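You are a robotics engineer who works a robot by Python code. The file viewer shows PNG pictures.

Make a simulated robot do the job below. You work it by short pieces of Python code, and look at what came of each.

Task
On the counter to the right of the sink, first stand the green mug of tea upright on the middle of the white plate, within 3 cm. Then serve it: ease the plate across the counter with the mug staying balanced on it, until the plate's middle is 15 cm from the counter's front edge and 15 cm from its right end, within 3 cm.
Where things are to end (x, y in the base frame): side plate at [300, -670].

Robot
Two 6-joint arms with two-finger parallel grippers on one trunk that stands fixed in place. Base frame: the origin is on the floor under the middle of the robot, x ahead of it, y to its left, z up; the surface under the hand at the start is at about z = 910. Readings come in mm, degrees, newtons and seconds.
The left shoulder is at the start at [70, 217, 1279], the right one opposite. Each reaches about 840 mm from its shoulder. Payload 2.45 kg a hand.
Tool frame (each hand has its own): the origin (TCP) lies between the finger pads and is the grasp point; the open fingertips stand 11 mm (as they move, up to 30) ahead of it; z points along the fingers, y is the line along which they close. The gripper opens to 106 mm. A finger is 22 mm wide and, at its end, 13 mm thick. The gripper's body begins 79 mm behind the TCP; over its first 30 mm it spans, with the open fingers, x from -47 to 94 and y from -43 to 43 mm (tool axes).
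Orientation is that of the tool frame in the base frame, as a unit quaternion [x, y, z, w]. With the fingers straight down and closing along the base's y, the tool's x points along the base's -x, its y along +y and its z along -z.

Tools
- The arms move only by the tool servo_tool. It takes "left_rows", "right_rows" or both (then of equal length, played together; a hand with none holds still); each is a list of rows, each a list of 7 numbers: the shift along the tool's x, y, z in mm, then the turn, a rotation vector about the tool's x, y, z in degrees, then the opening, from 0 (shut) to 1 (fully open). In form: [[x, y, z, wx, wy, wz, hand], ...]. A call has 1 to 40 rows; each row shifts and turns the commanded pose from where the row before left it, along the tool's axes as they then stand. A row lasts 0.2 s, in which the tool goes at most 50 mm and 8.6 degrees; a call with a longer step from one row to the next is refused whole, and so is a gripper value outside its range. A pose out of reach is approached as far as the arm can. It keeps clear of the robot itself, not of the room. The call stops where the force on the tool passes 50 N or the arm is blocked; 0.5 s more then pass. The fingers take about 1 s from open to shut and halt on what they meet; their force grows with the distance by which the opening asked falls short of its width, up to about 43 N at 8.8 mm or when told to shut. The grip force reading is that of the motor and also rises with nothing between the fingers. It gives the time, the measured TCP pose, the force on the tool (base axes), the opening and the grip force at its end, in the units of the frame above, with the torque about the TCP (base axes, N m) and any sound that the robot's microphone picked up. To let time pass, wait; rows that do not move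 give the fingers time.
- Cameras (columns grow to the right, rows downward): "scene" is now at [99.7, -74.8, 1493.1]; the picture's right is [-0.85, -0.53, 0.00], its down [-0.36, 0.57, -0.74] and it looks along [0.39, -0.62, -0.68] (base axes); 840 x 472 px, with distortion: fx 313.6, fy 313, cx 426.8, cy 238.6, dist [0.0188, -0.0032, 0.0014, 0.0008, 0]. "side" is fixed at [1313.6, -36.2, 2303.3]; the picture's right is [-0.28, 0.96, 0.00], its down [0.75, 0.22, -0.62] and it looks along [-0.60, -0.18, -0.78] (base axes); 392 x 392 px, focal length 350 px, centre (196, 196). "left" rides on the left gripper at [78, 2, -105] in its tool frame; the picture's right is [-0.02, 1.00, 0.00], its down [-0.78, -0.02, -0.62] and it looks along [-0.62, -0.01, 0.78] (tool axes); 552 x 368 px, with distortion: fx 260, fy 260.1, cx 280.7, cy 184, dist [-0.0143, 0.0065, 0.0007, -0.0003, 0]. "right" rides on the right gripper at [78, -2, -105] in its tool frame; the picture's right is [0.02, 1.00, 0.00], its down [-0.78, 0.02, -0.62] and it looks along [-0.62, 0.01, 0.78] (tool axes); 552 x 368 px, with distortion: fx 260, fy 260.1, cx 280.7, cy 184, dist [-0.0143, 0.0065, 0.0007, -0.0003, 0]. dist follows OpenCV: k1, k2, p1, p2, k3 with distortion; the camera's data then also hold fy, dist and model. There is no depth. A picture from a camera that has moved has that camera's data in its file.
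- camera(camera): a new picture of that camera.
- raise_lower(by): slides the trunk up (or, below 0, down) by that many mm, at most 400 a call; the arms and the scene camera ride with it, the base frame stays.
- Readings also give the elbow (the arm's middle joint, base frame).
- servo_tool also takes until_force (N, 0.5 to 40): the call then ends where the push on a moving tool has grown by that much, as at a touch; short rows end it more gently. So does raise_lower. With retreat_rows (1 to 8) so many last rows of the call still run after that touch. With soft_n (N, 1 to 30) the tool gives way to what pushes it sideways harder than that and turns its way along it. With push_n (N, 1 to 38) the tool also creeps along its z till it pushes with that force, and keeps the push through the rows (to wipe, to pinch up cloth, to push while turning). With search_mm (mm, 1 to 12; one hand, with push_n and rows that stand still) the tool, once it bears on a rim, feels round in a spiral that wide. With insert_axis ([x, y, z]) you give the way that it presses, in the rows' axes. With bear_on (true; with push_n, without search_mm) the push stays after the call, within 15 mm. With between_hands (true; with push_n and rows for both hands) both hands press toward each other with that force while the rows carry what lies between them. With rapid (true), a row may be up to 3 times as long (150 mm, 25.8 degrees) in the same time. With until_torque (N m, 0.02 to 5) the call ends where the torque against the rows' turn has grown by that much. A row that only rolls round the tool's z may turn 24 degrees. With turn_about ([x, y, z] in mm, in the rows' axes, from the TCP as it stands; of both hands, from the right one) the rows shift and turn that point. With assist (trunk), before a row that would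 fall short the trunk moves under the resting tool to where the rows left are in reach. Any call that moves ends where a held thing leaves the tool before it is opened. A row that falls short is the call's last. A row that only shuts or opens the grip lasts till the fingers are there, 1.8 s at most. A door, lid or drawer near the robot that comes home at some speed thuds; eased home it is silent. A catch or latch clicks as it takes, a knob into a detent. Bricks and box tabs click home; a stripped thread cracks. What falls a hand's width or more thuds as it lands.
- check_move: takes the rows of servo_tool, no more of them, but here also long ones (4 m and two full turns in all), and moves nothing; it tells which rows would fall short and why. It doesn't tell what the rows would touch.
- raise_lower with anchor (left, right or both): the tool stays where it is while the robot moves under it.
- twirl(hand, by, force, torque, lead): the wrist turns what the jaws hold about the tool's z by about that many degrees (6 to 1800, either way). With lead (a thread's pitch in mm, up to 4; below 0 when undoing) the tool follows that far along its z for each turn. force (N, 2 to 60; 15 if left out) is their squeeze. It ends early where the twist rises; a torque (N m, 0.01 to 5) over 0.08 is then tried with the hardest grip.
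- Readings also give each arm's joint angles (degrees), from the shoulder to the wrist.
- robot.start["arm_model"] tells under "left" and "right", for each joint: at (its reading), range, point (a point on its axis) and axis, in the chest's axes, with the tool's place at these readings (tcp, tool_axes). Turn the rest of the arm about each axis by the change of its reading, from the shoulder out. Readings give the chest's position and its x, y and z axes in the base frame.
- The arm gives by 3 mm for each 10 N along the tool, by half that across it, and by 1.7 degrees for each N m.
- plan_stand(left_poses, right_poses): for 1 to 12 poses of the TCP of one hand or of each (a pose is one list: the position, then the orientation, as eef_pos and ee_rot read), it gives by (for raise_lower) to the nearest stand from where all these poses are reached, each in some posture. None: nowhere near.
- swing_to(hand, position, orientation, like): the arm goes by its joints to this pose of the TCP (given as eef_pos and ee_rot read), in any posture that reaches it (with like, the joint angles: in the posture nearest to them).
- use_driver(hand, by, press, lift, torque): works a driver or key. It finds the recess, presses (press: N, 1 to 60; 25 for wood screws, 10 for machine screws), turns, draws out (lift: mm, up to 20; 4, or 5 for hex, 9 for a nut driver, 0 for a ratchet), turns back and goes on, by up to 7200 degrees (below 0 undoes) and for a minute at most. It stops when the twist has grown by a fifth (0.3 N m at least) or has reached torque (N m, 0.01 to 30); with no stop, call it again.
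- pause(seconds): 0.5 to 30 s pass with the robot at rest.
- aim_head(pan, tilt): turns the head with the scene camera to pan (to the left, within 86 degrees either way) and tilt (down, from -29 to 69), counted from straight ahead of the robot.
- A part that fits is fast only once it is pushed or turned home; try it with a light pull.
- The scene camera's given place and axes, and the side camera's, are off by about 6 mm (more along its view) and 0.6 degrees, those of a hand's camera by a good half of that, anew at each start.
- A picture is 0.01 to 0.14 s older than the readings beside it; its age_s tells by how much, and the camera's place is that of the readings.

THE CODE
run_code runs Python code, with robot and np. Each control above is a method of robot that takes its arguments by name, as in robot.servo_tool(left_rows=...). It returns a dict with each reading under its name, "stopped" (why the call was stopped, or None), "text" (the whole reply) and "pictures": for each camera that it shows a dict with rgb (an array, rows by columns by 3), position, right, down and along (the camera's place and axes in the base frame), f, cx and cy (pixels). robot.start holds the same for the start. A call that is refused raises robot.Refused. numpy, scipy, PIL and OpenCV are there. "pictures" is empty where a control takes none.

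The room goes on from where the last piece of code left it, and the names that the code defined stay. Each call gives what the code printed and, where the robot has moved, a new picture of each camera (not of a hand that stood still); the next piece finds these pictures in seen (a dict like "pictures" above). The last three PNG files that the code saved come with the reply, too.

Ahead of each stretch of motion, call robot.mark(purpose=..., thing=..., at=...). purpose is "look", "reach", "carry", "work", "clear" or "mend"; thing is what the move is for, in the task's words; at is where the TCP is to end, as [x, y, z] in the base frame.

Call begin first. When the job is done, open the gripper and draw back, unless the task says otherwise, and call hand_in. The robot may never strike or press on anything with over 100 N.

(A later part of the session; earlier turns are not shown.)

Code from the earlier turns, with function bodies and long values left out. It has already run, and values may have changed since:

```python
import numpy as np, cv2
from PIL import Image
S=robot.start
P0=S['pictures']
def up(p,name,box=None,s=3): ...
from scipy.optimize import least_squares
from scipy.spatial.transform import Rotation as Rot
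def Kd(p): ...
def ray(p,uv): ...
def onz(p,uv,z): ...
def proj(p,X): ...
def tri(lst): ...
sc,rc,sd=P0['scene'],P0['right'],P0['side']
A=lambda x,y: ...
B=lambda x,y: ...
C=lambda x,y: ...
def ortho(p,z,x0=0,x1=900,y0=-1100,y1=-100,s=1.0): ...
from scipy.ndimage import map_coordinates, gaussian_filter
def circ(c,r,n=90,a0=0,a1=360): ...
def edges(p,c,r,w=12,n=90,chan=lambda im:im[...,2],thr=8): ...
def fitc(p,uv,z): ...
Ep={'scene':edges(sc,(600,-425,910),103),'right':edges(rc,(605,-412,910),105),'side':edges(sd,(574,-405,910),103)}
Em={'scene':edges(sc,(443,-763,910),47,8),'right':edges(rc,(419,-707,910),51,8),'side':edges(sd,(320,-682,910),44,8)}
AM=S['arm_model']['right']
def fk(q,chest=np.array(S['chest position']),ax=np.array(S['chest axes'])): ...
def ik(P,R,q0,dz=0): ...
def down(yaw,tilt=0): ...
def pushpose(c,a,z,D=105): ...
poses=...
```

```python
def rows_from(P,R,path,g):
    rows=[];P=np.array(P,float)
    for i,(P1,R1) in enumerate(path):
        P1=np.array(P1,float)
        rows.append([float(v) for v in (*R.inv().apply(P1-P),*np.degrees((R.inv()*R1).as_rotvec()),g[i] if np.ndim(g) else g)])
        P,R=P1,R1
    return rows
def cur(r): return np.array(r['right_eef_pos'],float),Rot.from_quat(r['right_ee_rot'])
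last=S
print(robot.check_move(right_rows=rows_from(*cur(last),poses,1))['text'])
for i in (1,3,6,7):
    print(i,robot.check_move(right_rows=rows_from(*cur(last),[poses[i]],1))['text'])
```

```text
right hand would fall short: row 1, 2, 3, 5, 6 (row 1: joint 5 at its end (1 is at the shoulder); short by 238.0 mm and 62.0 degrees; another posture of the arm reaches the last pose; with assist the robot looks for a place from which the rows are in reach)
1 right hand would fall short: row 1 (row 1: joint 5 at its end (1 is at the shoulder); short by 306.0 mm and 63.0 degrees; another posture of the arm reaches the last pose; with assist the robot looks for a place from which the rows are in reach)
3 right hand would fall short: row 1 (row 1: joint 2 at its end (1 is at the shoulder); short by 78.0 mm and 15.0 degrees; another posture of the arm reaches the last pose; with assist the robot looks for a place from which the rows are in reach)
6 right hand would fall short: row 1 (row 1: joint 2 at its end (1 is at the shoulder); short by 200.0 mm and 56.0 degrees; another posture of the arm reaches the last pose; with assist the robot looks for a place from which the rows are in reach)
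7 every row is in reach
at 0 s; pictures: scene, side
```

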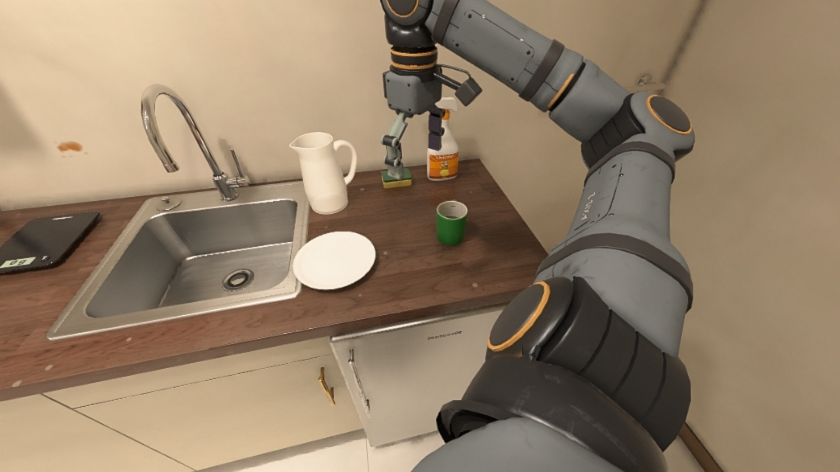

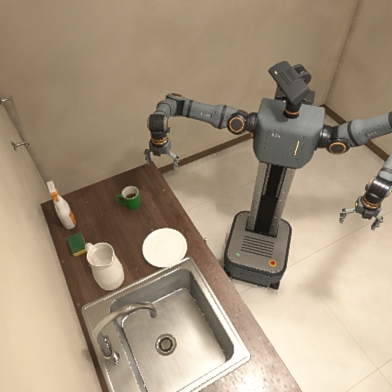

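```python
q0=np.array(S['right_joint angles'])
for dz in (60,):
    ch=np.array(S['chest position'])+[0,0,dz]
    q1,e,el=ik(np.array([393,-655,1055.]),down(-65),np.array([8.9,75,0,69,75,-96,44.]),dz);print(q1,e)
    for s in np.linspace(0,1,11):
        p,r,pts=fk(q0+(q1-q0)*s,ch);print(p,r[:,2]*100,pts[3])
```

```text
[  5.8  77.2  -0.   67.4  75.9 -90.4  43. ] 1.096323135495245e-05
[ 372.9 -473.  1300. ] [   0.1    0.  -100. ] [  81.7 -513.2 1381. ]
[ 387.7 -488.5 1283.7] [   2.     2.3 -100. ] [  87.1 -514.1 1371.6]
[ 400.4 -505.1 1265.3] [  3.7   4.  -99.9] [  91.8 -514.7 1361.8]
[ 410.7 -522.7 1244.8] [  5.    5.1 -99.7] [  95.9 -514.9 1351.7]
[ 418.4 -541.1 1222.3] [  5.8   5.7 -99.7] [  99.3 -514.8 1341.4]
[ 423.  -560.  1197.9] [  6.3   5.7 -99.6] [ 102.  -514.4 1330.9]
[ 424.4 -579.4 1171.8] [  6.2   5.3 -99.7] [ 104.  -513.6 1320.2]
[ 422.3 -598.8 1144.1] [  5.5   4.4 -99.7] [ 105.3 -512.6 1309.4]
[ 416.4 -618.  1115.2] [  4.3   3.2 -99.9] [ 105.9 -511.2 1298.5]
[ 406.7 -636.8 1085.4] [   2.5    1.7 -100. ] [ 105.7 -509.5 1287.7]
[ 393. -655. 1055.] [  -0.    0. -100.] [ 104.9 -507.4 1276.8]
at 0 s; pictures: none, as the robot has not moved
```

```python
robot.mark(purpose="reach",thing="green mug of tea",at=[393,-655,978])
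r=robot.raise_lower(by=60);print(r['text'])
last=robot.swing_to(hand='right',position=[393,-655,1058],orientation=[float(v) for v in down(-65).as_quat()],like=[float(v) for v in q1]);print(last['text'])
```

```text
clock: 1.4
left_eef_pos: [402.2, 336.8, 1224.3]
left_ee_rot: [0.0, 1.0, 0.001, -0.001]
left_contact_force: [0.1, 1.0, 0.2]
left_ft_torque: [0.01, -0.03, -0.02]
left_gripper_width: 105.8
left_finger_force: 0.0
left_joint angles: [-2.0, 134.1, 0.0, 118.9, 129.4, -68.5, 22.0]
left_elbow: [105.0, 431.3, 1547.8]
right_eef_pos: [377.3, -474.0, 1297.9]
right_ee_rot: [0.001, 1.0, 0.001, -0.001]
right_contact_force: [0.6, -0.8, -0.2]
right_ft_torque: [0.01, -0.02, 0.02]
right_gripper_width: 106.3
right_finger_force: 0.2
right_joint angles: [25.8, 96.0, 0.0, 102.3, 101.7, -113.9, 13.4]
right_elbow: [85.8, -514.2, 1379.2]
trunk travel left (down, up): [-812.0, 128.0]
chest position: [2.7, -0.0, 1339.2]
chest axes: [[1.0, 0.0, -0.0023], [0.0, 1.0, 0.0007], [0.0023, -0.0007, 1.0]]
head pan, tilt: [-57.7, 42.5]
clock: 3.1
left_eef_pos: [402.0, 337.2, 1224.4]
left_ee_rot: [0.0, 1.0, 0.0, -0.001]
left_contact_force: [-0.1, 0.3, -0.1]
left_ft_torque: [0.01, 0.03, 0.01]
left_gripper_width: 105.8
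left_finger_force: 0.1
left_joint angles: [-2.0, 134.0, 0.0, 118.9, 129.5, -68.5, 21.9]
left_elbow: [105.0, 431.3, 1547.8]
right_eef_pos: [394.8, -654.7, 1057.4]
right_ee_rot: [0.537, 0.843, -0.001, 0.001]
right_contact_force: [-0.8, 0.7, -0.3]
right_ft_torque: [0.01, -0.03, -0.01]
right_gripper_width: 106.3
right_finger_force: 0.0
right_joint angles: [3.4, 79.3, 0.0, 67.9, 78.9, -89.1, 43.4]
right_elbow: [99.8, -507.2, 1288.1]
trunk travel left (down, up): [-812.0, 128.0]
chest position: [2.3, 0.3, 1339.2]
chest axes: [[1.0, 0.0, -0.0021], [0.0, 1.0, 0.0004], [0.0021, -0.0004, 1.0]]
head pan, tilt: [-57.7, 42.5]
at 3 s; pictures: scene, right, left, side
```

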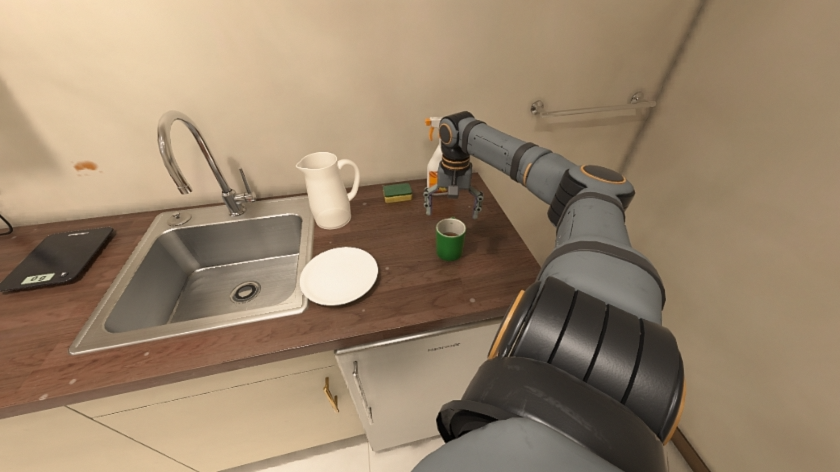

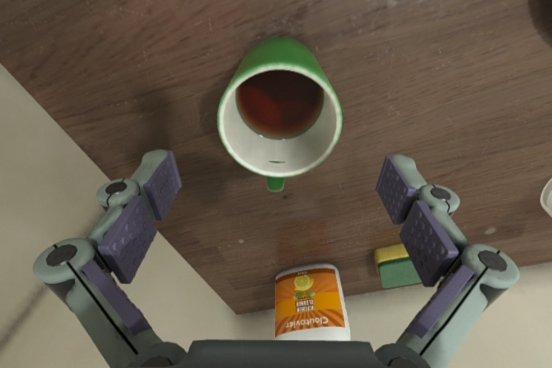

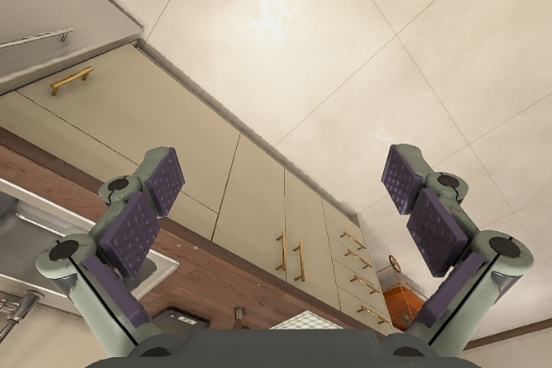

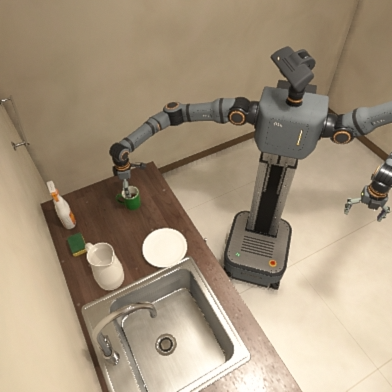

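```python
P1=dict(seen);L1=last
E1=edges(P1['right'],(393,-655,1002),40,8)
for z in (996,1000,1004,1008): print(z,fitc(P1['right'],E1,z),fitc(rc,Em['right'],z)[0])
print('spot',tri([(rc,B(67,213)),(P1['right'],(240,241))]))
# finger tips in tool frame
P,R=cur(last);p=P1['right']
for uv,y in (((173,151),-53),((181,184),-53),((386.5,156),53),((376.5,188),53)):
    d=R.inv().apply(ray(p,uv)[0]);o=R.inv().apply(p['position']-P);print(o+d*(y-o[1])/d[1], o+d*(11-o[2])/d[2])
print(robot.check_move(right_rows=rows_from(*cur(last),poses[1:],1))['text'])
up(p,'a.png',(120,20,440,260),4)
```

```text
996 (array([ 396.7, -660.5,   42.3]), np.float64(0.25601376881302684)) [ 396.5 -660.1   40.5]
1000 (array([ 395.8, -658.7,   41.2]), np.float64(0.2505757214794748)) [ 395.4 -658.    40. ]
1004 (array([ 394.9, -656.9,   40.2]), np.float64(0.24509252756223532)) [ 394.3 -655.9   39.6]
1008 (array([ 394.1, -655.2,   39.2]), np.float64(0.2395646224558945)) [ 393.2 -653.7   39.1]
spot (array([ 439.3, -876.2,  922.1]), [array([-0.,  0.]), array([-0., -0.])])
[  8.9 -53.    4.4] [  4.8 -56.1  11. ]
[-10.9 -53.    3.3] [-17.  -56.6  11. ]
[ 7.2 53.   6. ] [ 4.1 55.5 11. ]
[-13.4  53.    5.7] [-17.7  55.6  11. ]
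every row is in reach
at 3 s; pictures: scene, side, a.png
```

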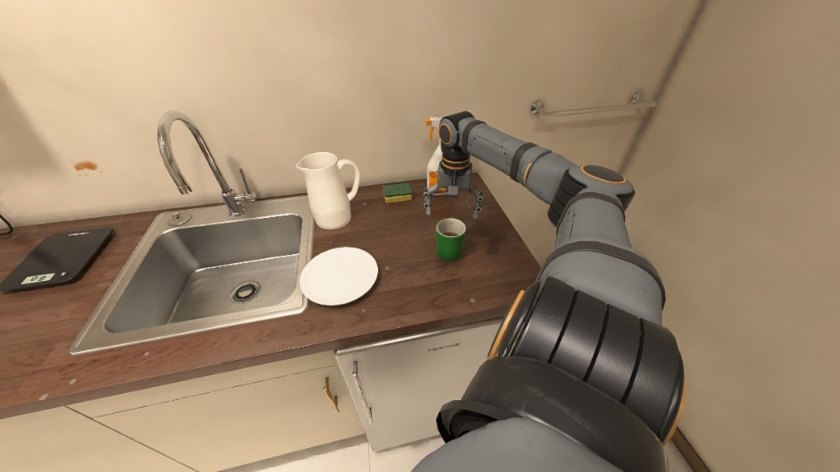

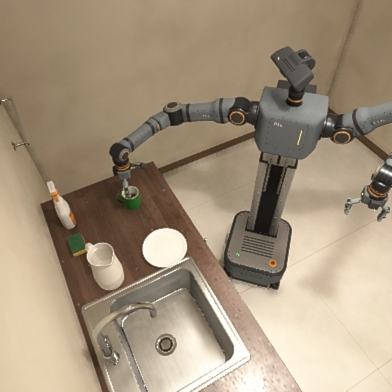

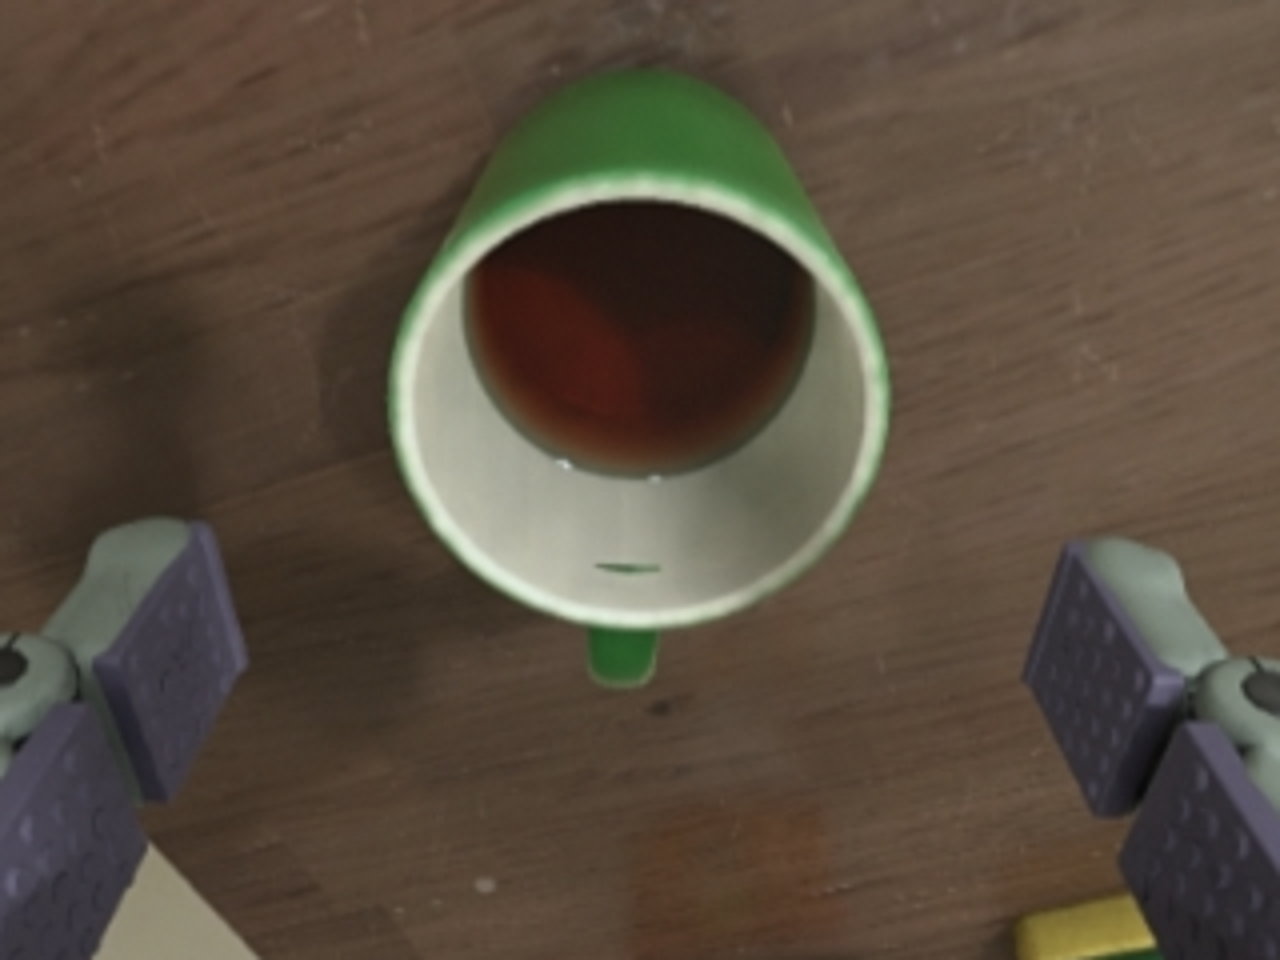

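```python
from scipy.spatial.transform import Slerp
def ease(n): 
    t=np.arange(1,n+1)/n;return 3*t**2-2*t**3
def line(P,R,P1,R1,n):
    sl=Slerp([0,1],Rot.concatenate([R,R1]));return [(P+(np.array(P1)-P)*s,sl(min(s,1))) for s in ease(n)]
def show(r):
    print({k:v for k,v in r.items() if k.startswith('right') or k in('stopped','clock','chest position') or 'sound' in k})
    ex=[l for l in r['text'].split('\n') if not l.startswith(('left','right','clock','chest','trunk','head'))]
    if ex: print(ex)
P,R=cur(last)
G=np.array([393,-653.5,982.])
robot.mark(purpose="reach",thing="green mug of tea",at=G.tolist())
path=line(P,R,G,down(-65),6)
path+= [path[-1]]*4
last=robot.servo_tool(right_rows=rows_from(P,R,path,[1]*5+[.95,.85,.76,.68,.62]));show(last)
```

```text
{'stopped': None, 'clock': 6.5, 'right_eef_pos': [392.3, -655.1, 981.2], 'right_ee_rot': [0.537, 0.843, 0.0, 0.0], 'right_contact_force': [1.2, -0.2, 1.4], 'right_mean force': [0.35, 0.3, 0.49], 'right_ft_torque': [-0.06, -0.02, 0.02], 'right_gripper_width': 76.8, 'right_finger_force': 42.7, 'right_joint angles': [6.0, 68.6, 0.0, 63.1, 68.3, -85.9, 40.0], 'right_elbow': [107.5, -494.2, 1232.7], "right joints allow a turn about the tool's z of": [130.0, -210.0], 'chest position': [2.6, -0.1, 1339.2]}
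at 7 s; pictures: scene, right, side
```

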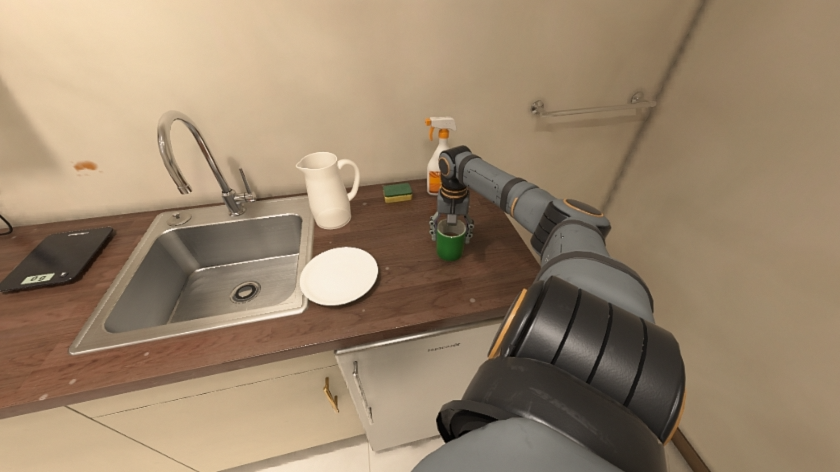

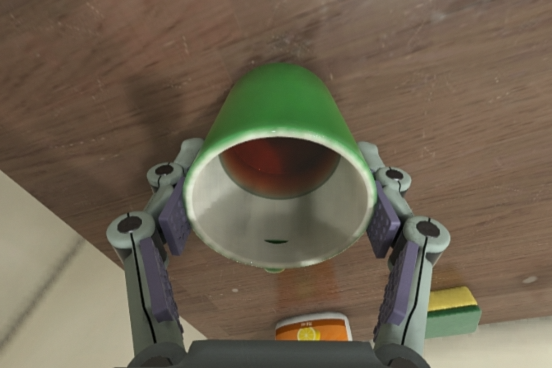

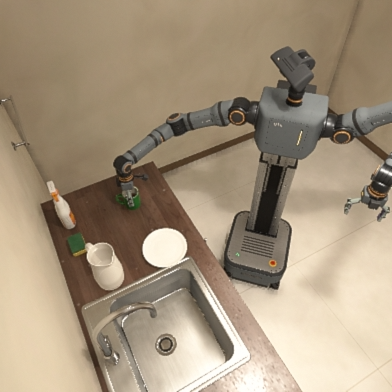

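```python
P2=dict(seen);L2=last
P,R=cur(last)
def bez(pts,s):
    pts=[np.array(p,float) for p in pts]
    while len(pts)>1: pts=[a+(b-a)*s for a,b in zip(pts[:-1],pts[1:])]
    return pts[0]
T=np.array([589,-412,1008.])
ctrl=[P,P+[0,0,50],P+[10,12,75],T+[-20,-25,45],T+[0,0,30],T]
path=[(bez(ctrl,s),down(-65)) for s in ease(20)]
rows=rows_from(P,R,path,.62)
c=robot.check_move(right_rows=rows)['text'];print(c)
if 'every row' in c:
    robot.mark(purpose="carry",thing="green mug of tea",at=[589,-412,987])
    last=robot.servo_tool(right_rows=rows);show(last)
```

```text
every row is in reach
{'stopped': None, 'clock': 11.5, 'right_eef_pos': [588.3, -411.2, 1010.3], 'right_ee_rot': [0.537, 0.843, 0.001, -0.001], 'right_contact_force': [0.5, 0.5, -4.7], 'right_ft_torque': [0.0, -0.03, 0.06], 'right_gripper_width': 76.3, 'right_finger_force': 42.1, 'right_joint angles': [42.9, 24.3, 0.0, 62.6, 18.6, -107.2, 53.6], 'right_elbow': [274.6, -339.5, 1158.8], "right joints allow a turn about the tool's z of": [110.0, -220.0], 'chest position': [5.1, -1.0, 1339.0]}
at 12 s; pictures: scene, right, side
```

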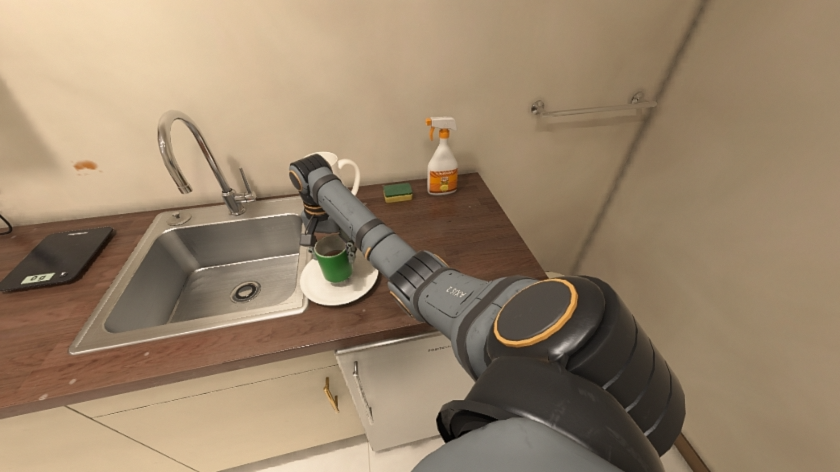

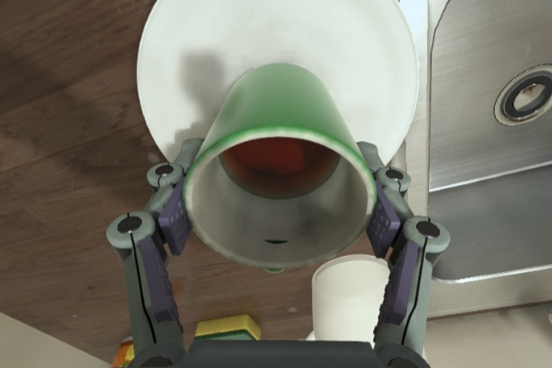

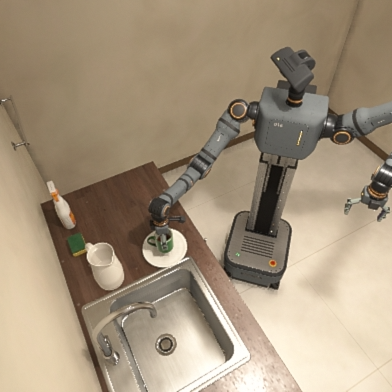

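```python
P3=dict(seen);L3=last;p=P3['right']
E3=edges(p,(590,-414,930),100,10,n=180)
E3=E3[E3[:,1]<150]
for z in (922,926,930,934,938): print(z,fitc(p,E3,z),fitc(rc,Ep['right'],z)[0])
Em3=edges(p,(590,-412,1034),39,5)
for z in (1030,1034,1038): print(z,fitc(p,Em3,z))
print(cur(last)[0])
im=cv2.resize(p['rgb'],None,fx=2.5,fy=2.5,interpolation=cv2.INTER_CUBIC)
for u in np.r_[E3,Em3]: cv2.circle(im,tuple(int(v) for v in (u+.3)*2.5),2,(255,0,0),-1)
Image.fromarray(im).save('a.png')
```

```text
922 (array([ 593.2, -420.1,  109.4]), np.float64(0.37462730920270815)) [ 596.8 -413.5  102.4]
926 (array([ 592.4, -418.6,  107.1]), np.float64(0.37140802666326067)) [ 594.  -414.1  101.4]
930 (array([ 591.6, -417. ,  104.9]), np.float64(0.36849196235576187)) [ 591.2 -414.7  100.4]
934 (array([ 588. , -415.6,   99.9]), np.float64(0.3615441723931099)) [ 588.3 -415.3   99.5]
938 (array([ 590. , -413.8,  100.3]), np.float64(0.3632477298231862)) [ 585.5 -415.8   98.5]
1030 (array([ 591.4, -419.7,   42.5]), np.float64(0.4483465225026393))
1034 (array([ 589.7, -416.1,   40.6]), np.float64(0.4258486372305441))
1038 (array([ 588. , -412.6,   38.6]), np.float64(0.40580412066350036))
[ 588.3 -411.2 1010.3]
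at 12 s; pictures: a.png
```

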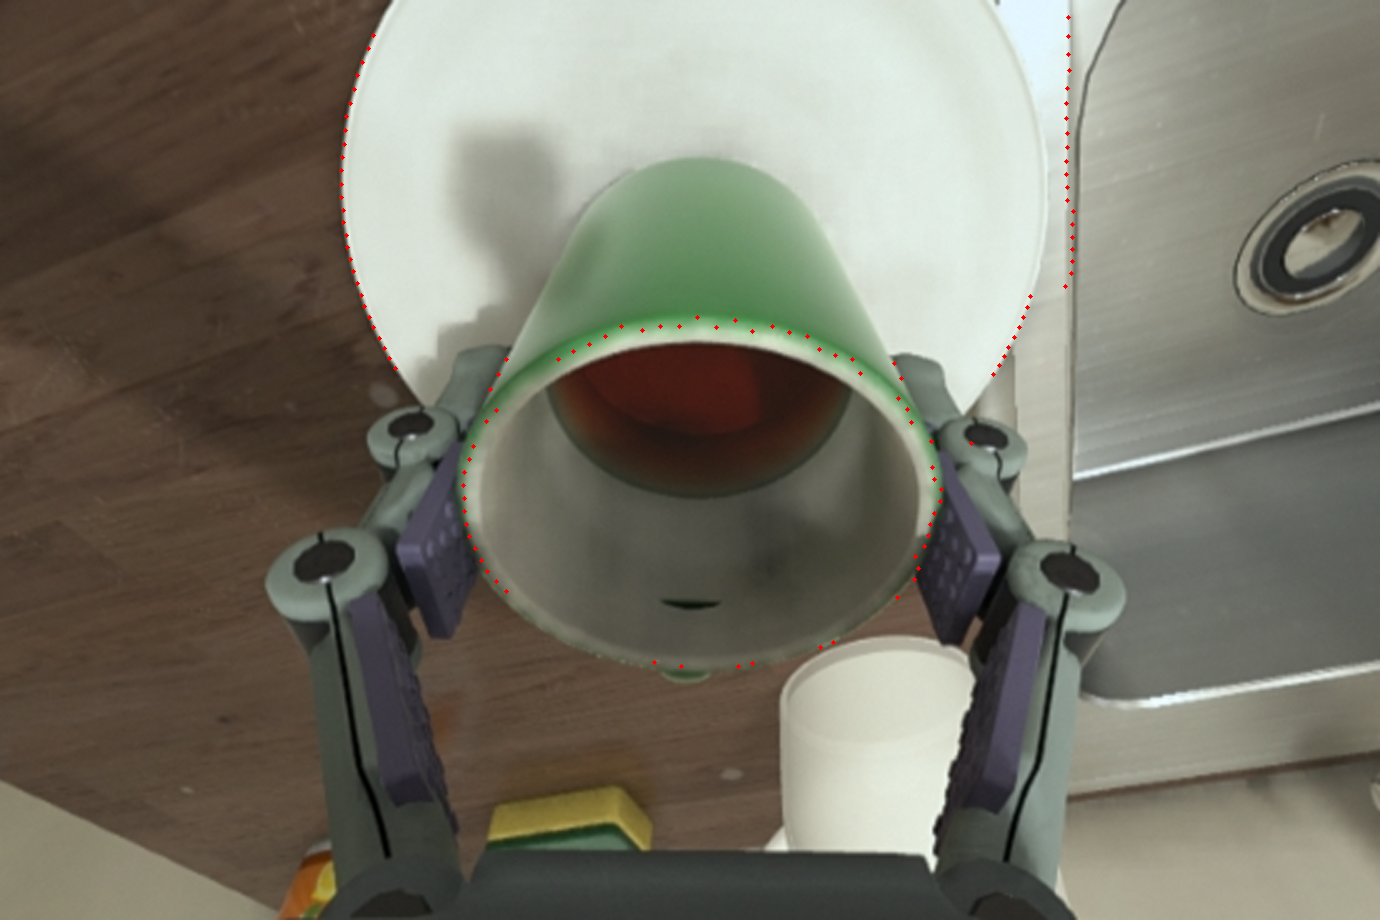

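```python
P,R=cur(last)
robot.mark(purpose="carry",thing="green mug of tea",at=[588,-412,987])
zs=[1006,1001.5,997.5,994.5,992,990,988,986,984,982,980]
path=[((588,-412,z),down(-65)) for z in zs]
last=robot.servo_tool(right_rows=rows_from(P,R,path,.62),until_force=3.5);show(last)
```

```text
{'stopped': "stopped in row 10 (right hand): the force on the tool changed by as much as was asked; the commanded pose now lies on the row's line, as far along as the tool got", 'clock': 14.1, 'right_eef_pos': [586.5, -410.2, 987.9], 'right_ee_rot': [0.537, 0.843, 0.001, -0.001], 'right_contact_force': [-0.8, -0.6, -2.0], 'right_ft_torque': [0.0, -0.05, -0.01], 'right_gripper_width': 76.3, 'right_finger_force': 42.5, 'right_joint angles': [41.4, 24.0, 0.0, 61.1, 18.4, -104.2, 53.3], 'right_elbow': [272.8, -337.0, 1152.6], "right joints allow a turn about the tool's z of": [120.0, -220.0], 'chest position': [4.8, -0.8, 1338.9]}
["stopped in row 10 (right hand): the force on the tool changed by as much as was asked; the commanded pose now lies on the row's line, as far along as the tool got"]
at 14 s; pictures: scene, right, side
```

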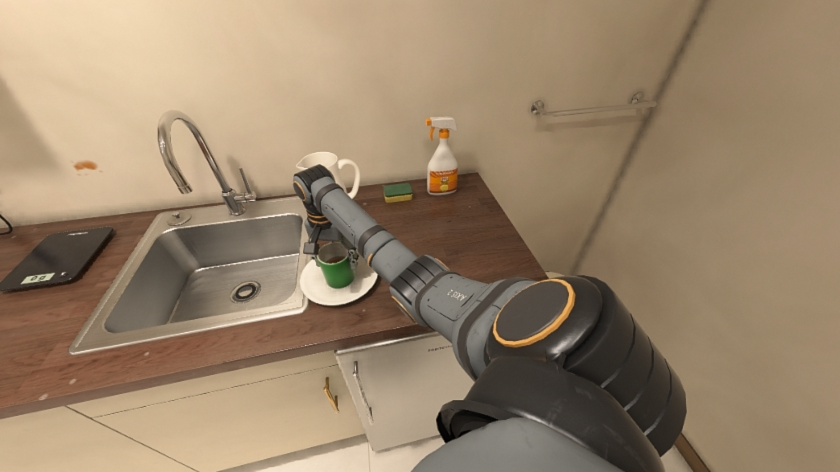

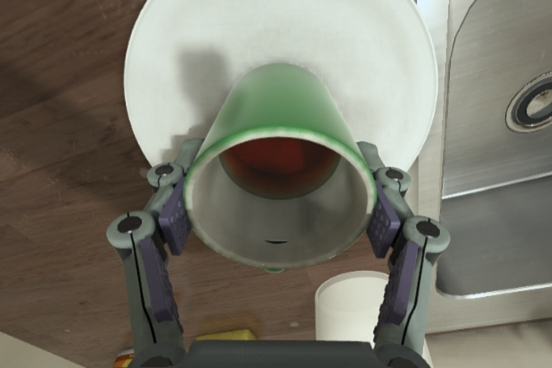

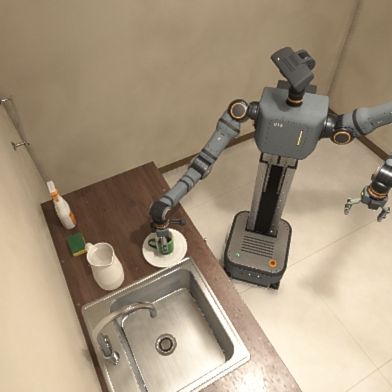

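```python
P4=dict(seen);L4=last;p=P4['right']
# counter height by photo-consistency between hand views
def patch(p,z,x0,x1,y0,y1):
    X,Y=np.meshgrid(np.arange(x0,x1,1.),np.arange(y0,y1,1.),indexing='ij')
    uv=proj(p,np.stack([X.ravel(),Y.ravel(),np.full(X.size,z)],1))
    g=map_coordinates(p['rgb'].astype(float).mean(2),[uv[:,1],uv[:,0]],order=1,cval=np.nan).reshape(X.shape)
    return gaussian_filter(g,1.2)-gaussian_filter(g,5)
def ncc(a,b):
    m=np.isfinite(a+b);return np.corrcoef(a[m],b[m])[0,1]
for nm,a,b,box in(('1-2',P1,P2,(480,580,-700,-540)),('1-2',P1,P2,(200,320,-740,-640)),('3-4',P3,P4,(380,470,-540,-440)),('2-4',P2,P4,(440,500,-590,-520)),('0-1',P0,P1,(480,580,-680,-540))):
    zs=np.arange(900,926);v=[ncc(patch(a['right'],z,*box),patch(b['right'],z,*box)) for z in zs];print(nm,zs[np.nanargmax(v)],round(np.nanmax(v),2))
E4=edges(p,(588,-415,934),100,4,n=180,thr=3);E4=E4[E4[:,1]<160]
E3=edges(P3['right'],(588,-415,934),100,4,n=180,thr=3);E3=E3[E3[:,1]<150]
for z in (926,930,934,938): print(z,fitc(p,E4,z)[0],fitc(P3['right'],E3,z)[0],fitc(rc,Ep['right'],z)[0])
up(P2['right'],'a.png',(130,110,430,280),4.5)
up(p,'b.png',(330,0,552,368),3)
up(P1['scene'],'c.png',(410,160,500,270),10)
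```

```text
1-2 907 0.03
1-2 904 0.6
3-4 900 0.6
2-4 908 0.23
0-1 904 0.44
926 [ 588.9 -418.6  104.7] [ 591.4 -418.6  106.2] [ 594.  -414.1  101.4]
930 [ 588.  -416.7  102.2] [ 588.7 -418.   101.9] [ 591.2 -414.7  100.4]
934 [ 587.1 -414.9   99.7] [ 588.  -416.3   99.7] [ 588.3 -415.3   99.5]
938 [ 586.2 -413.1   97.2] [ 587.2 -414.7   97.5] [ 585.5 -415.8   98.5]
at 14 s; pictures: a.png, b.png, c.png
```

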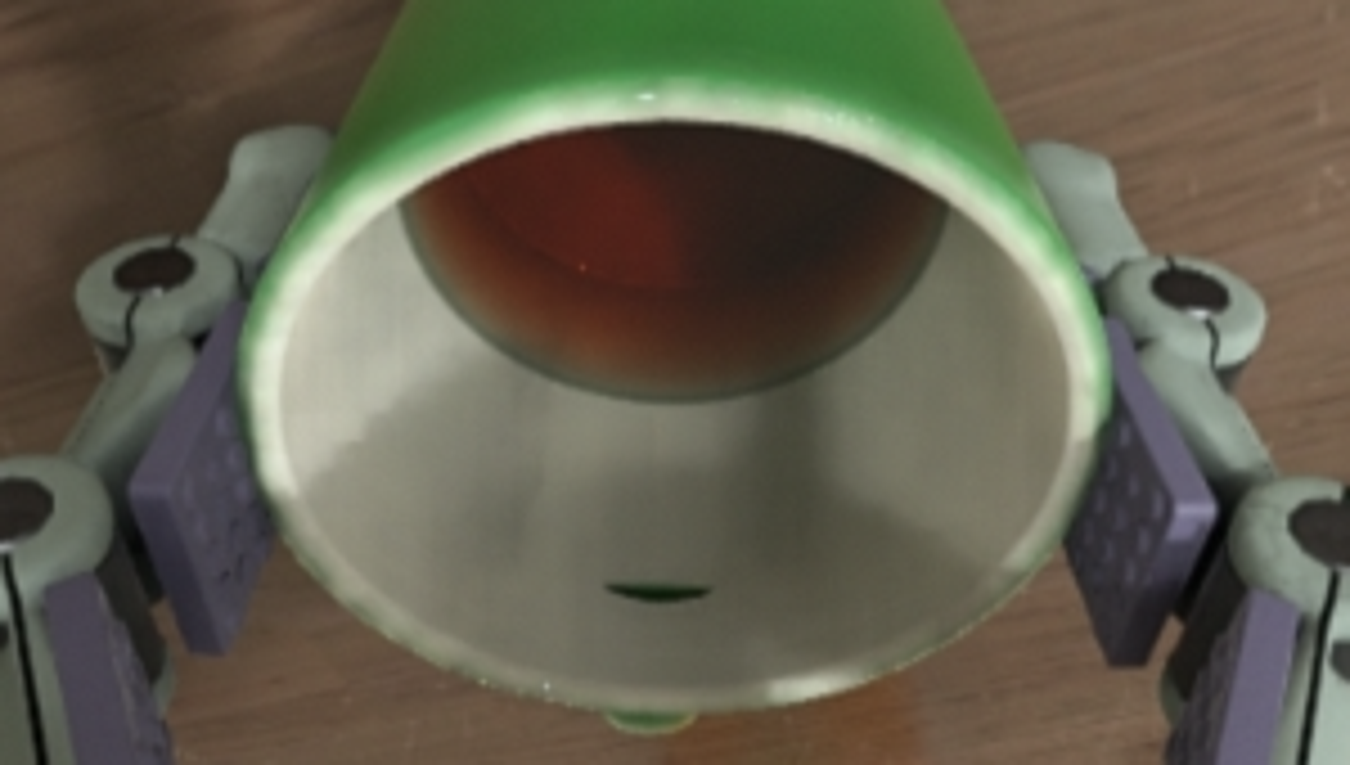

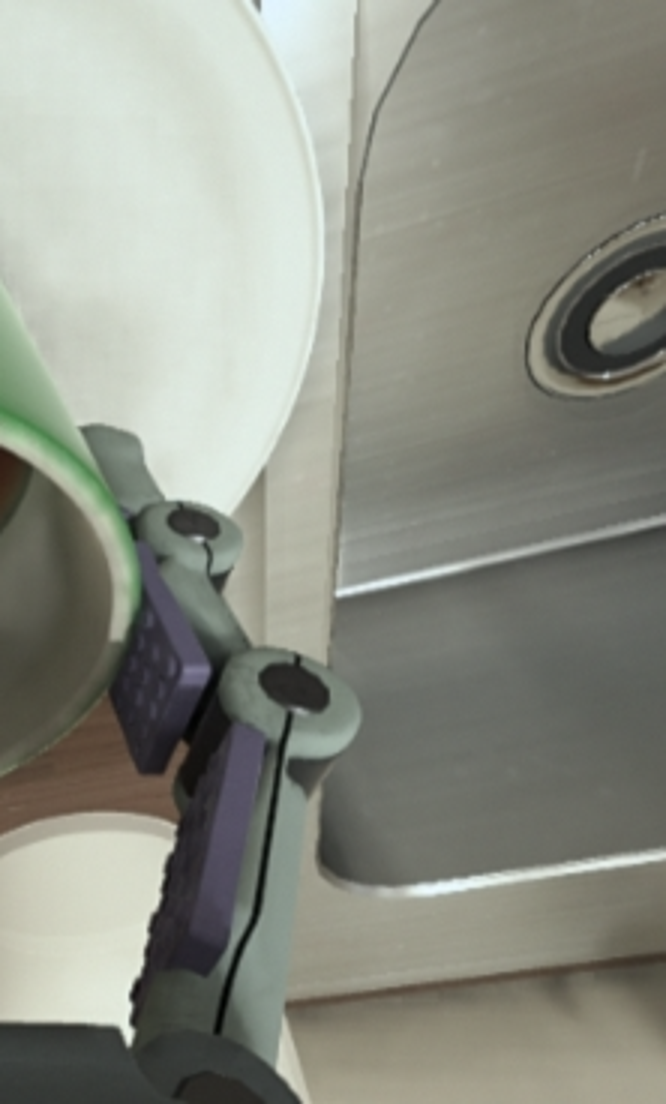

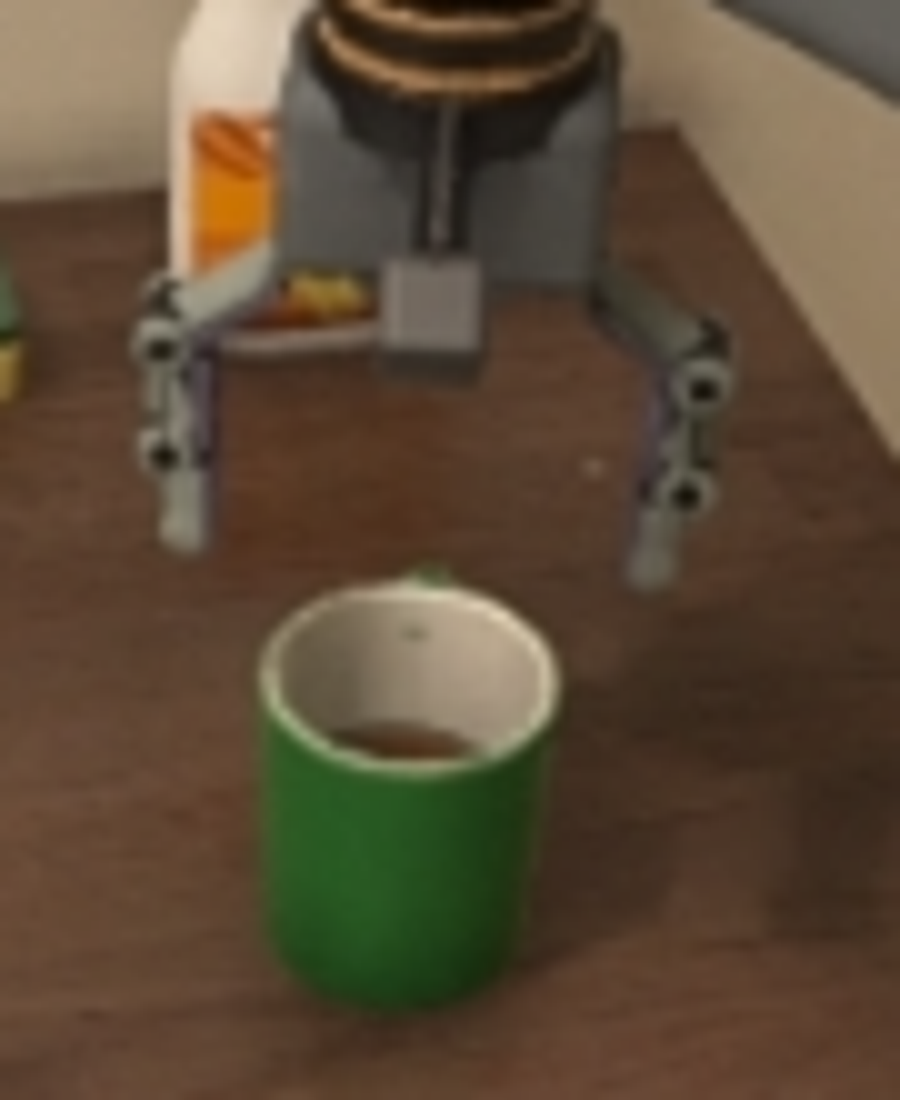

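```python
def toolray(p,L,uv):
    P,R=cur(L);return R.inv().apply(p['position']-P),R.inv().apply(ray(p,uv)[0])
for xx in (8,10,12,14):
    out=[]
    for pp,L,uvs in((P1['right'],L1,[(115.5,187),(440.5,194)]),(P2['right'],L2,[(163.8,169.3),(394.2,174)])):
        for uv in uvs:
            o,d=toolray(pp,L,uv);out.append(o+d*(xx-o[0])/d[0])
    print(xx,out)
Image.fromarray(ortho(P4['right'],915,480,800,-560,-220,3)).save('a.png')
Image.fromarray(ortho(P1['scene'],915,480,800,-560,-220,3)).save('b.png')
up(P1['scene'],'c.png',(260,230,390,340),9)
```

```text
8 [array([  8. , -67.8, -22.9]), array([  8. ,  65.5, -24.2]), array([  8. , -53.4,  -7.1]), array([ 8., 53., -8.])]
10 [array([ 10. , -65.9, -25.3]), array([ 10. ,  63.5, -26.6]), array([ 10. , -51.9,  -9.9]), array([ 10. ,  51.5, -10.8])]
12 [array([ 12. , -63.9, -27.7]), array([ 12. ,  61.5, -28.9]), array([ 12. , -50.4, -12.7]), array([ 12. ,  49.9, -13.5])]
14 [array([ 14. , -62. , -30.2]), array([ 14. ,  59.5, -31.3]), array([ 14. , -48.9, -15.5]), array([ 14. ,  48.4, -16.3])]
at 14 s; pictures: a.png, b.png, c.png
```

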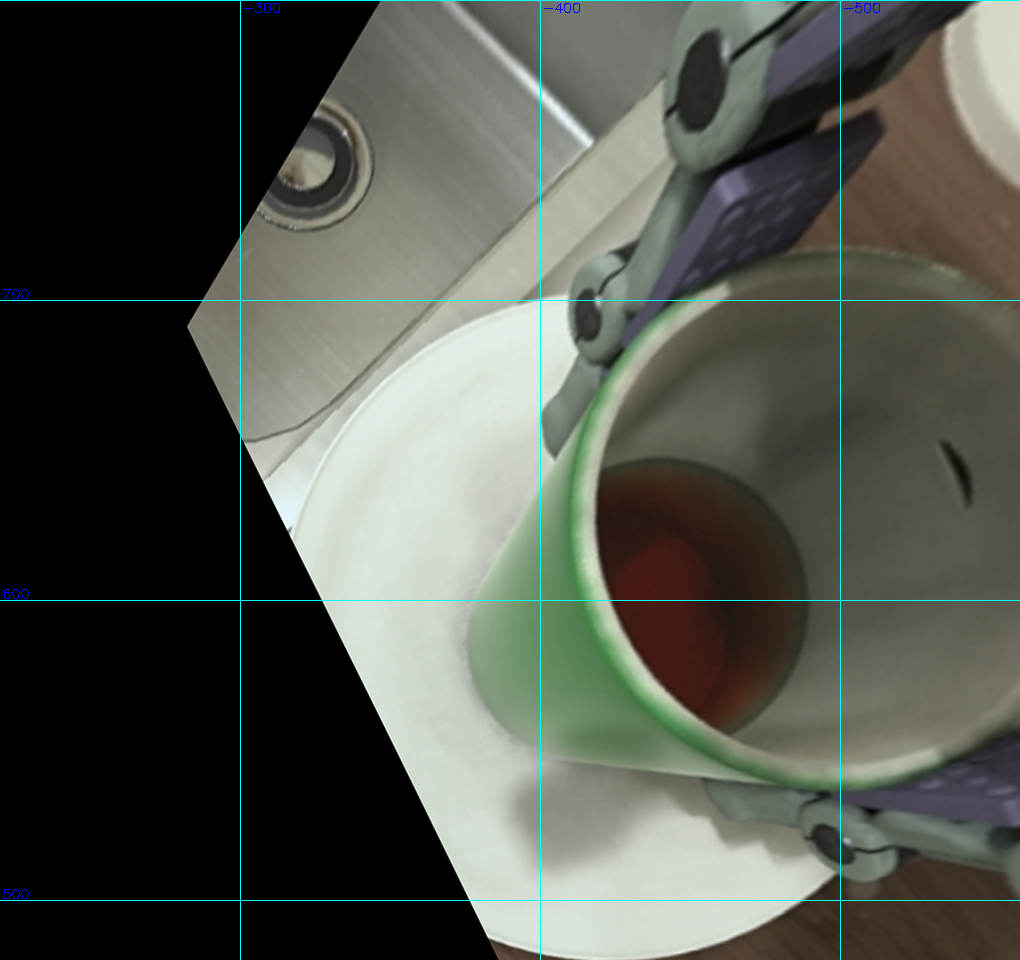

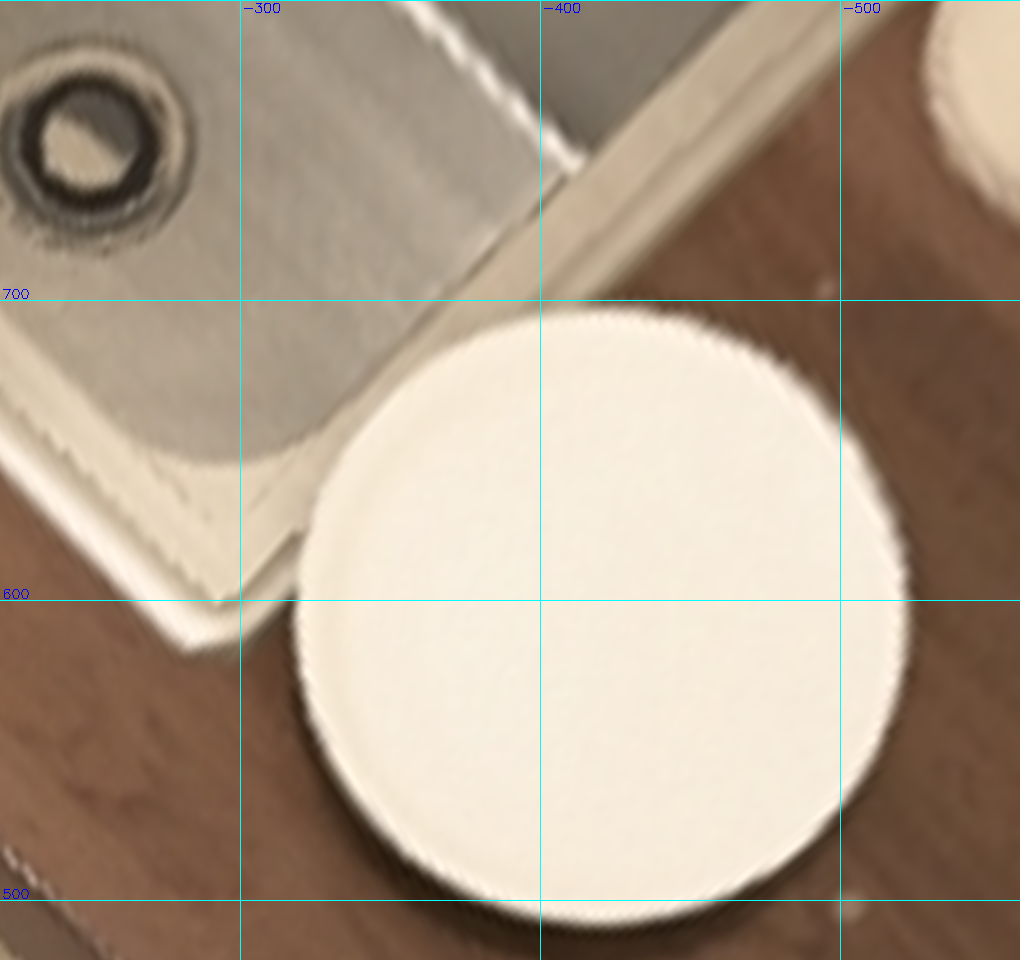

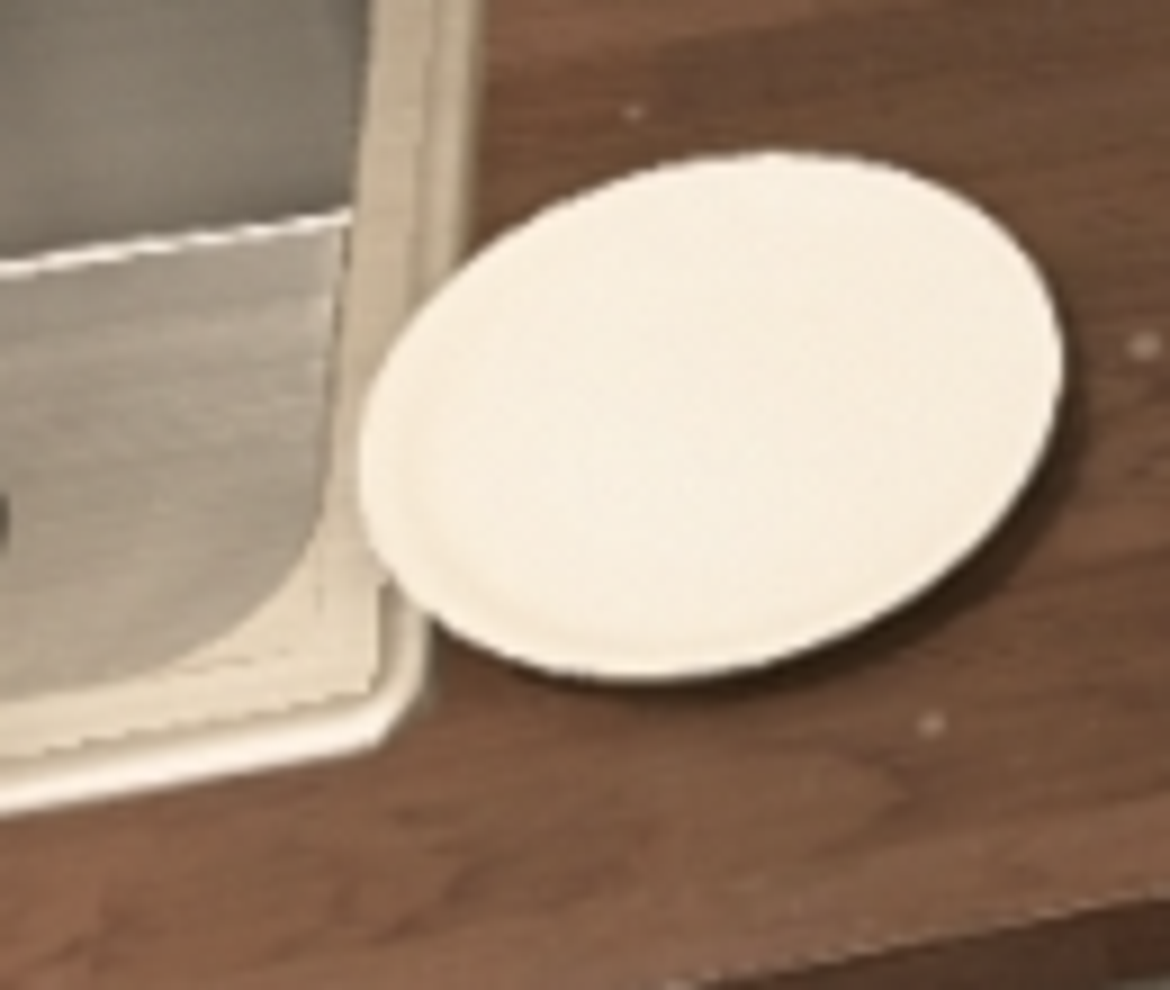

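```python
P,R=cur(last)
PC=np.array([587,-413.]);A0=59
T,RT=pushpose(PC,A0,968,119);T=np.array(T)
Pz=np.array([587.3,-411,987.6])
path=[(Pz,down(-65))]*3;g=[.78,.92,1.]
up1=[(Pz+[0,0,d],down(-65)) for d in (3,12,27,43,56)]
path+=up1;g+=[1]*5
Q=up1[-1][0]
n=12;ss=np.sin(np.arange(1,n+1)/n*np.pi/2)*.5+.5*ease(n)
ctrl=[Q,Q+[5,8,32],T+[0,0,125],T]
for s in ss:
    u=min(1,s/.8);u=3*u*u-2*u**3
    path.append((bez(ctrl,s),down(-65+(A0-180+65)*u)));g.append(1-.32*float(np.clip((s-.35)/.45,0,1)))
def clear(Pt,Rt,gg):
    w=gg*53;tip=11+min(19,(53-w)*1.1)
    pts=np.array([[x,s*y,z] for x in(-12,0,12) for y in(w,w+15) for s in(-1,1) for z in np.linspace(-50,tip,8)])
    W=Pt+Rt.apply(pts);dr=np.linalg.norm(W[:,:2]-[587,-411],axis=1)-40;dzz=W[:,2]-1014
    return np.min(np.maximum(dr,dzz))
for (a,b),gg in zip(path,g): print(a,round(gg,2),round(clear(a,b,gg)))
rows=rows_from(P,R,path,g);print(np.abs(np.array(rows)).max(0))
print(robot.check_move(right_rows=rows)['text'])
```

```text
[ 587.3 -411.   987.6] 0.78 1
[ 587.3 -411.   987.6] 0.92 8
[ 587.3 -411.   987.6] 1.0 13
[ 587.3 -411.   990.6] 1 13
[ 587.3 -411.   999.6] 1 13
[ 587.3 -411.  1014.6] 1 13
[ 587.3 -411.  1030.6] 1 13
[ 587.3 -411.  1043.6] 1 19
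[ 589.2 -407.9 1050.5] 1.0 26
[ 593.5 -400.8 1057.8] 1.0 33
[ 600.4 -389.7 1063.8] 1.0 39
[ 609.2 -375.2 1066.7] 0.98 41
[ 619.  -359.1 1065. ] 0.9 34
[ 628.6 -343.4 1057.5] 0.82 33
[ 636.7 -330.1 1044.2] 0.74 50
[ 642.6 -320.3 1026.2] 0.68 61
[ 646.2 -314.4 1006. ] 0.68 67
[ 647.8 -311.8  987. ] 0.68 70
[ 648.3 -311.1  973.2] 0.68 71
[ 648.3 -311.   968. ] 0.68 71
[17.4 11.3 20.2  0.   0.2 11.7  1. ]
every row is in reach
at 14 s; pictures: scene, side
```

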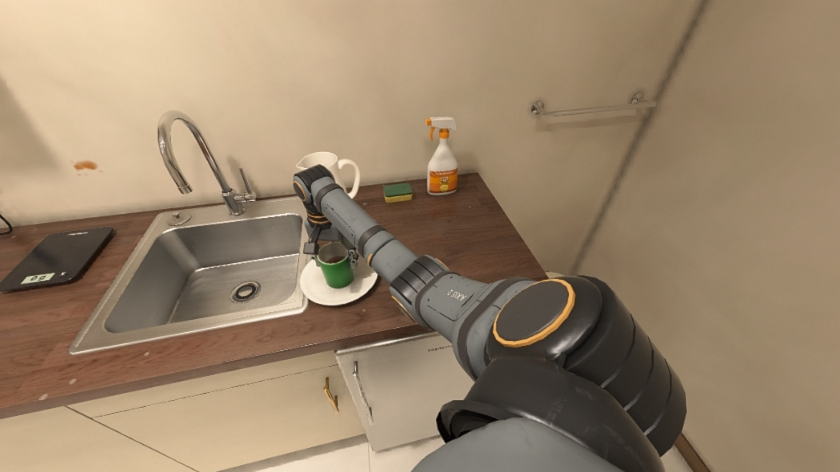

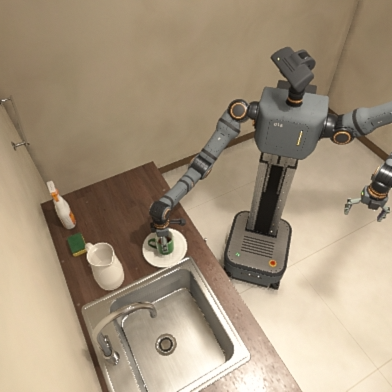

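```python
P,R=cur(last)
robot.mark(purpose="clear",thing="green mug of tea",at=[float(v) for v in P])
last=robot.servo_tool(right_rows=[[0,0,.4,0,0,0,.76],[0,0,0,0,0,0,1.]]);show(last)
assert last['right_gripper_width']>100
P,R=cur(last)
path=[(P+[0,0,d],down(-65)) for d in (4,15,31,46)];g=[1]*4
Q=path[-1][0];ctrl=[Q,Q+[5,8,38],T+[0,0,122],T]
for s,u in zip(ss,ease(12)):
    path.append((bez(ctrl,s),down(-65+(A0-180+65)*u)));g.append(1-.32*float(np.clip((s-.35)/.45,0,1)))
print([round(clear(a,b,gg)) for (a,b),gg in zip(path,g)])
rows=rows_from(P,R,path,g)
robot.mark(purpose="reach",thing="white plate",at=[float(v) for v in T])
last=robot.servo_tool(right_rows=rows);show(last)
```

```text
{'stopped': None, 'clock': 15.5, 'right_eef_pos': [586.5, -410.8, 987.4], 'right_ee_rot': [0.537, 0.843, -0.001, -0.001], 'right_contact_force': [0.0, -0.1, 0.2], 'right_ft_torque': [-0.04, 0.01, 0.0], 'right_gripper_width': 106.0, 'right_finger_force': 0.1, 'right_joint angles': [41.6, 23.9, 0.0, 60.5, 18.3, -103.9, 53.2], 'right_elbow': [272.1, -336.9, 1153.4], "right joints allow a turn about the tool's z of": [120.0, -220.0], 'chest position': [4.0, -0.1, 1338.9]}
[13, 13, 13, 13, 17, 25, 33, 35, 30, 19, 36, 51, 61, 67, 70, 71]
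{'stopped': None, 'clock': 19.6, 'right_eef_pos': [649.2, -310.0, 967.7], 'right_ee_rot': [0.87, 0.493, 0.0, 0.0], 'right_contact_force': [0.2, 0.0, -0.1], 'right_ft_torque': [0.0, -0.02, 0.04], 'right_gripper_width': 72.1, 'right_finger_force': 0.1, 'right_joint angles': [54.0, 9.7, 0.0, 40.1, 5.8, -94.4, 113.5], 'right_elbow': [326.2, -265.9, 1191.5], "right joints allow a turn about the tool's z of": [50.0, -280.0], 'chest position': [3.6, 1.3, 1338.2]}
at 20 s; pictures: scene, right, side
```

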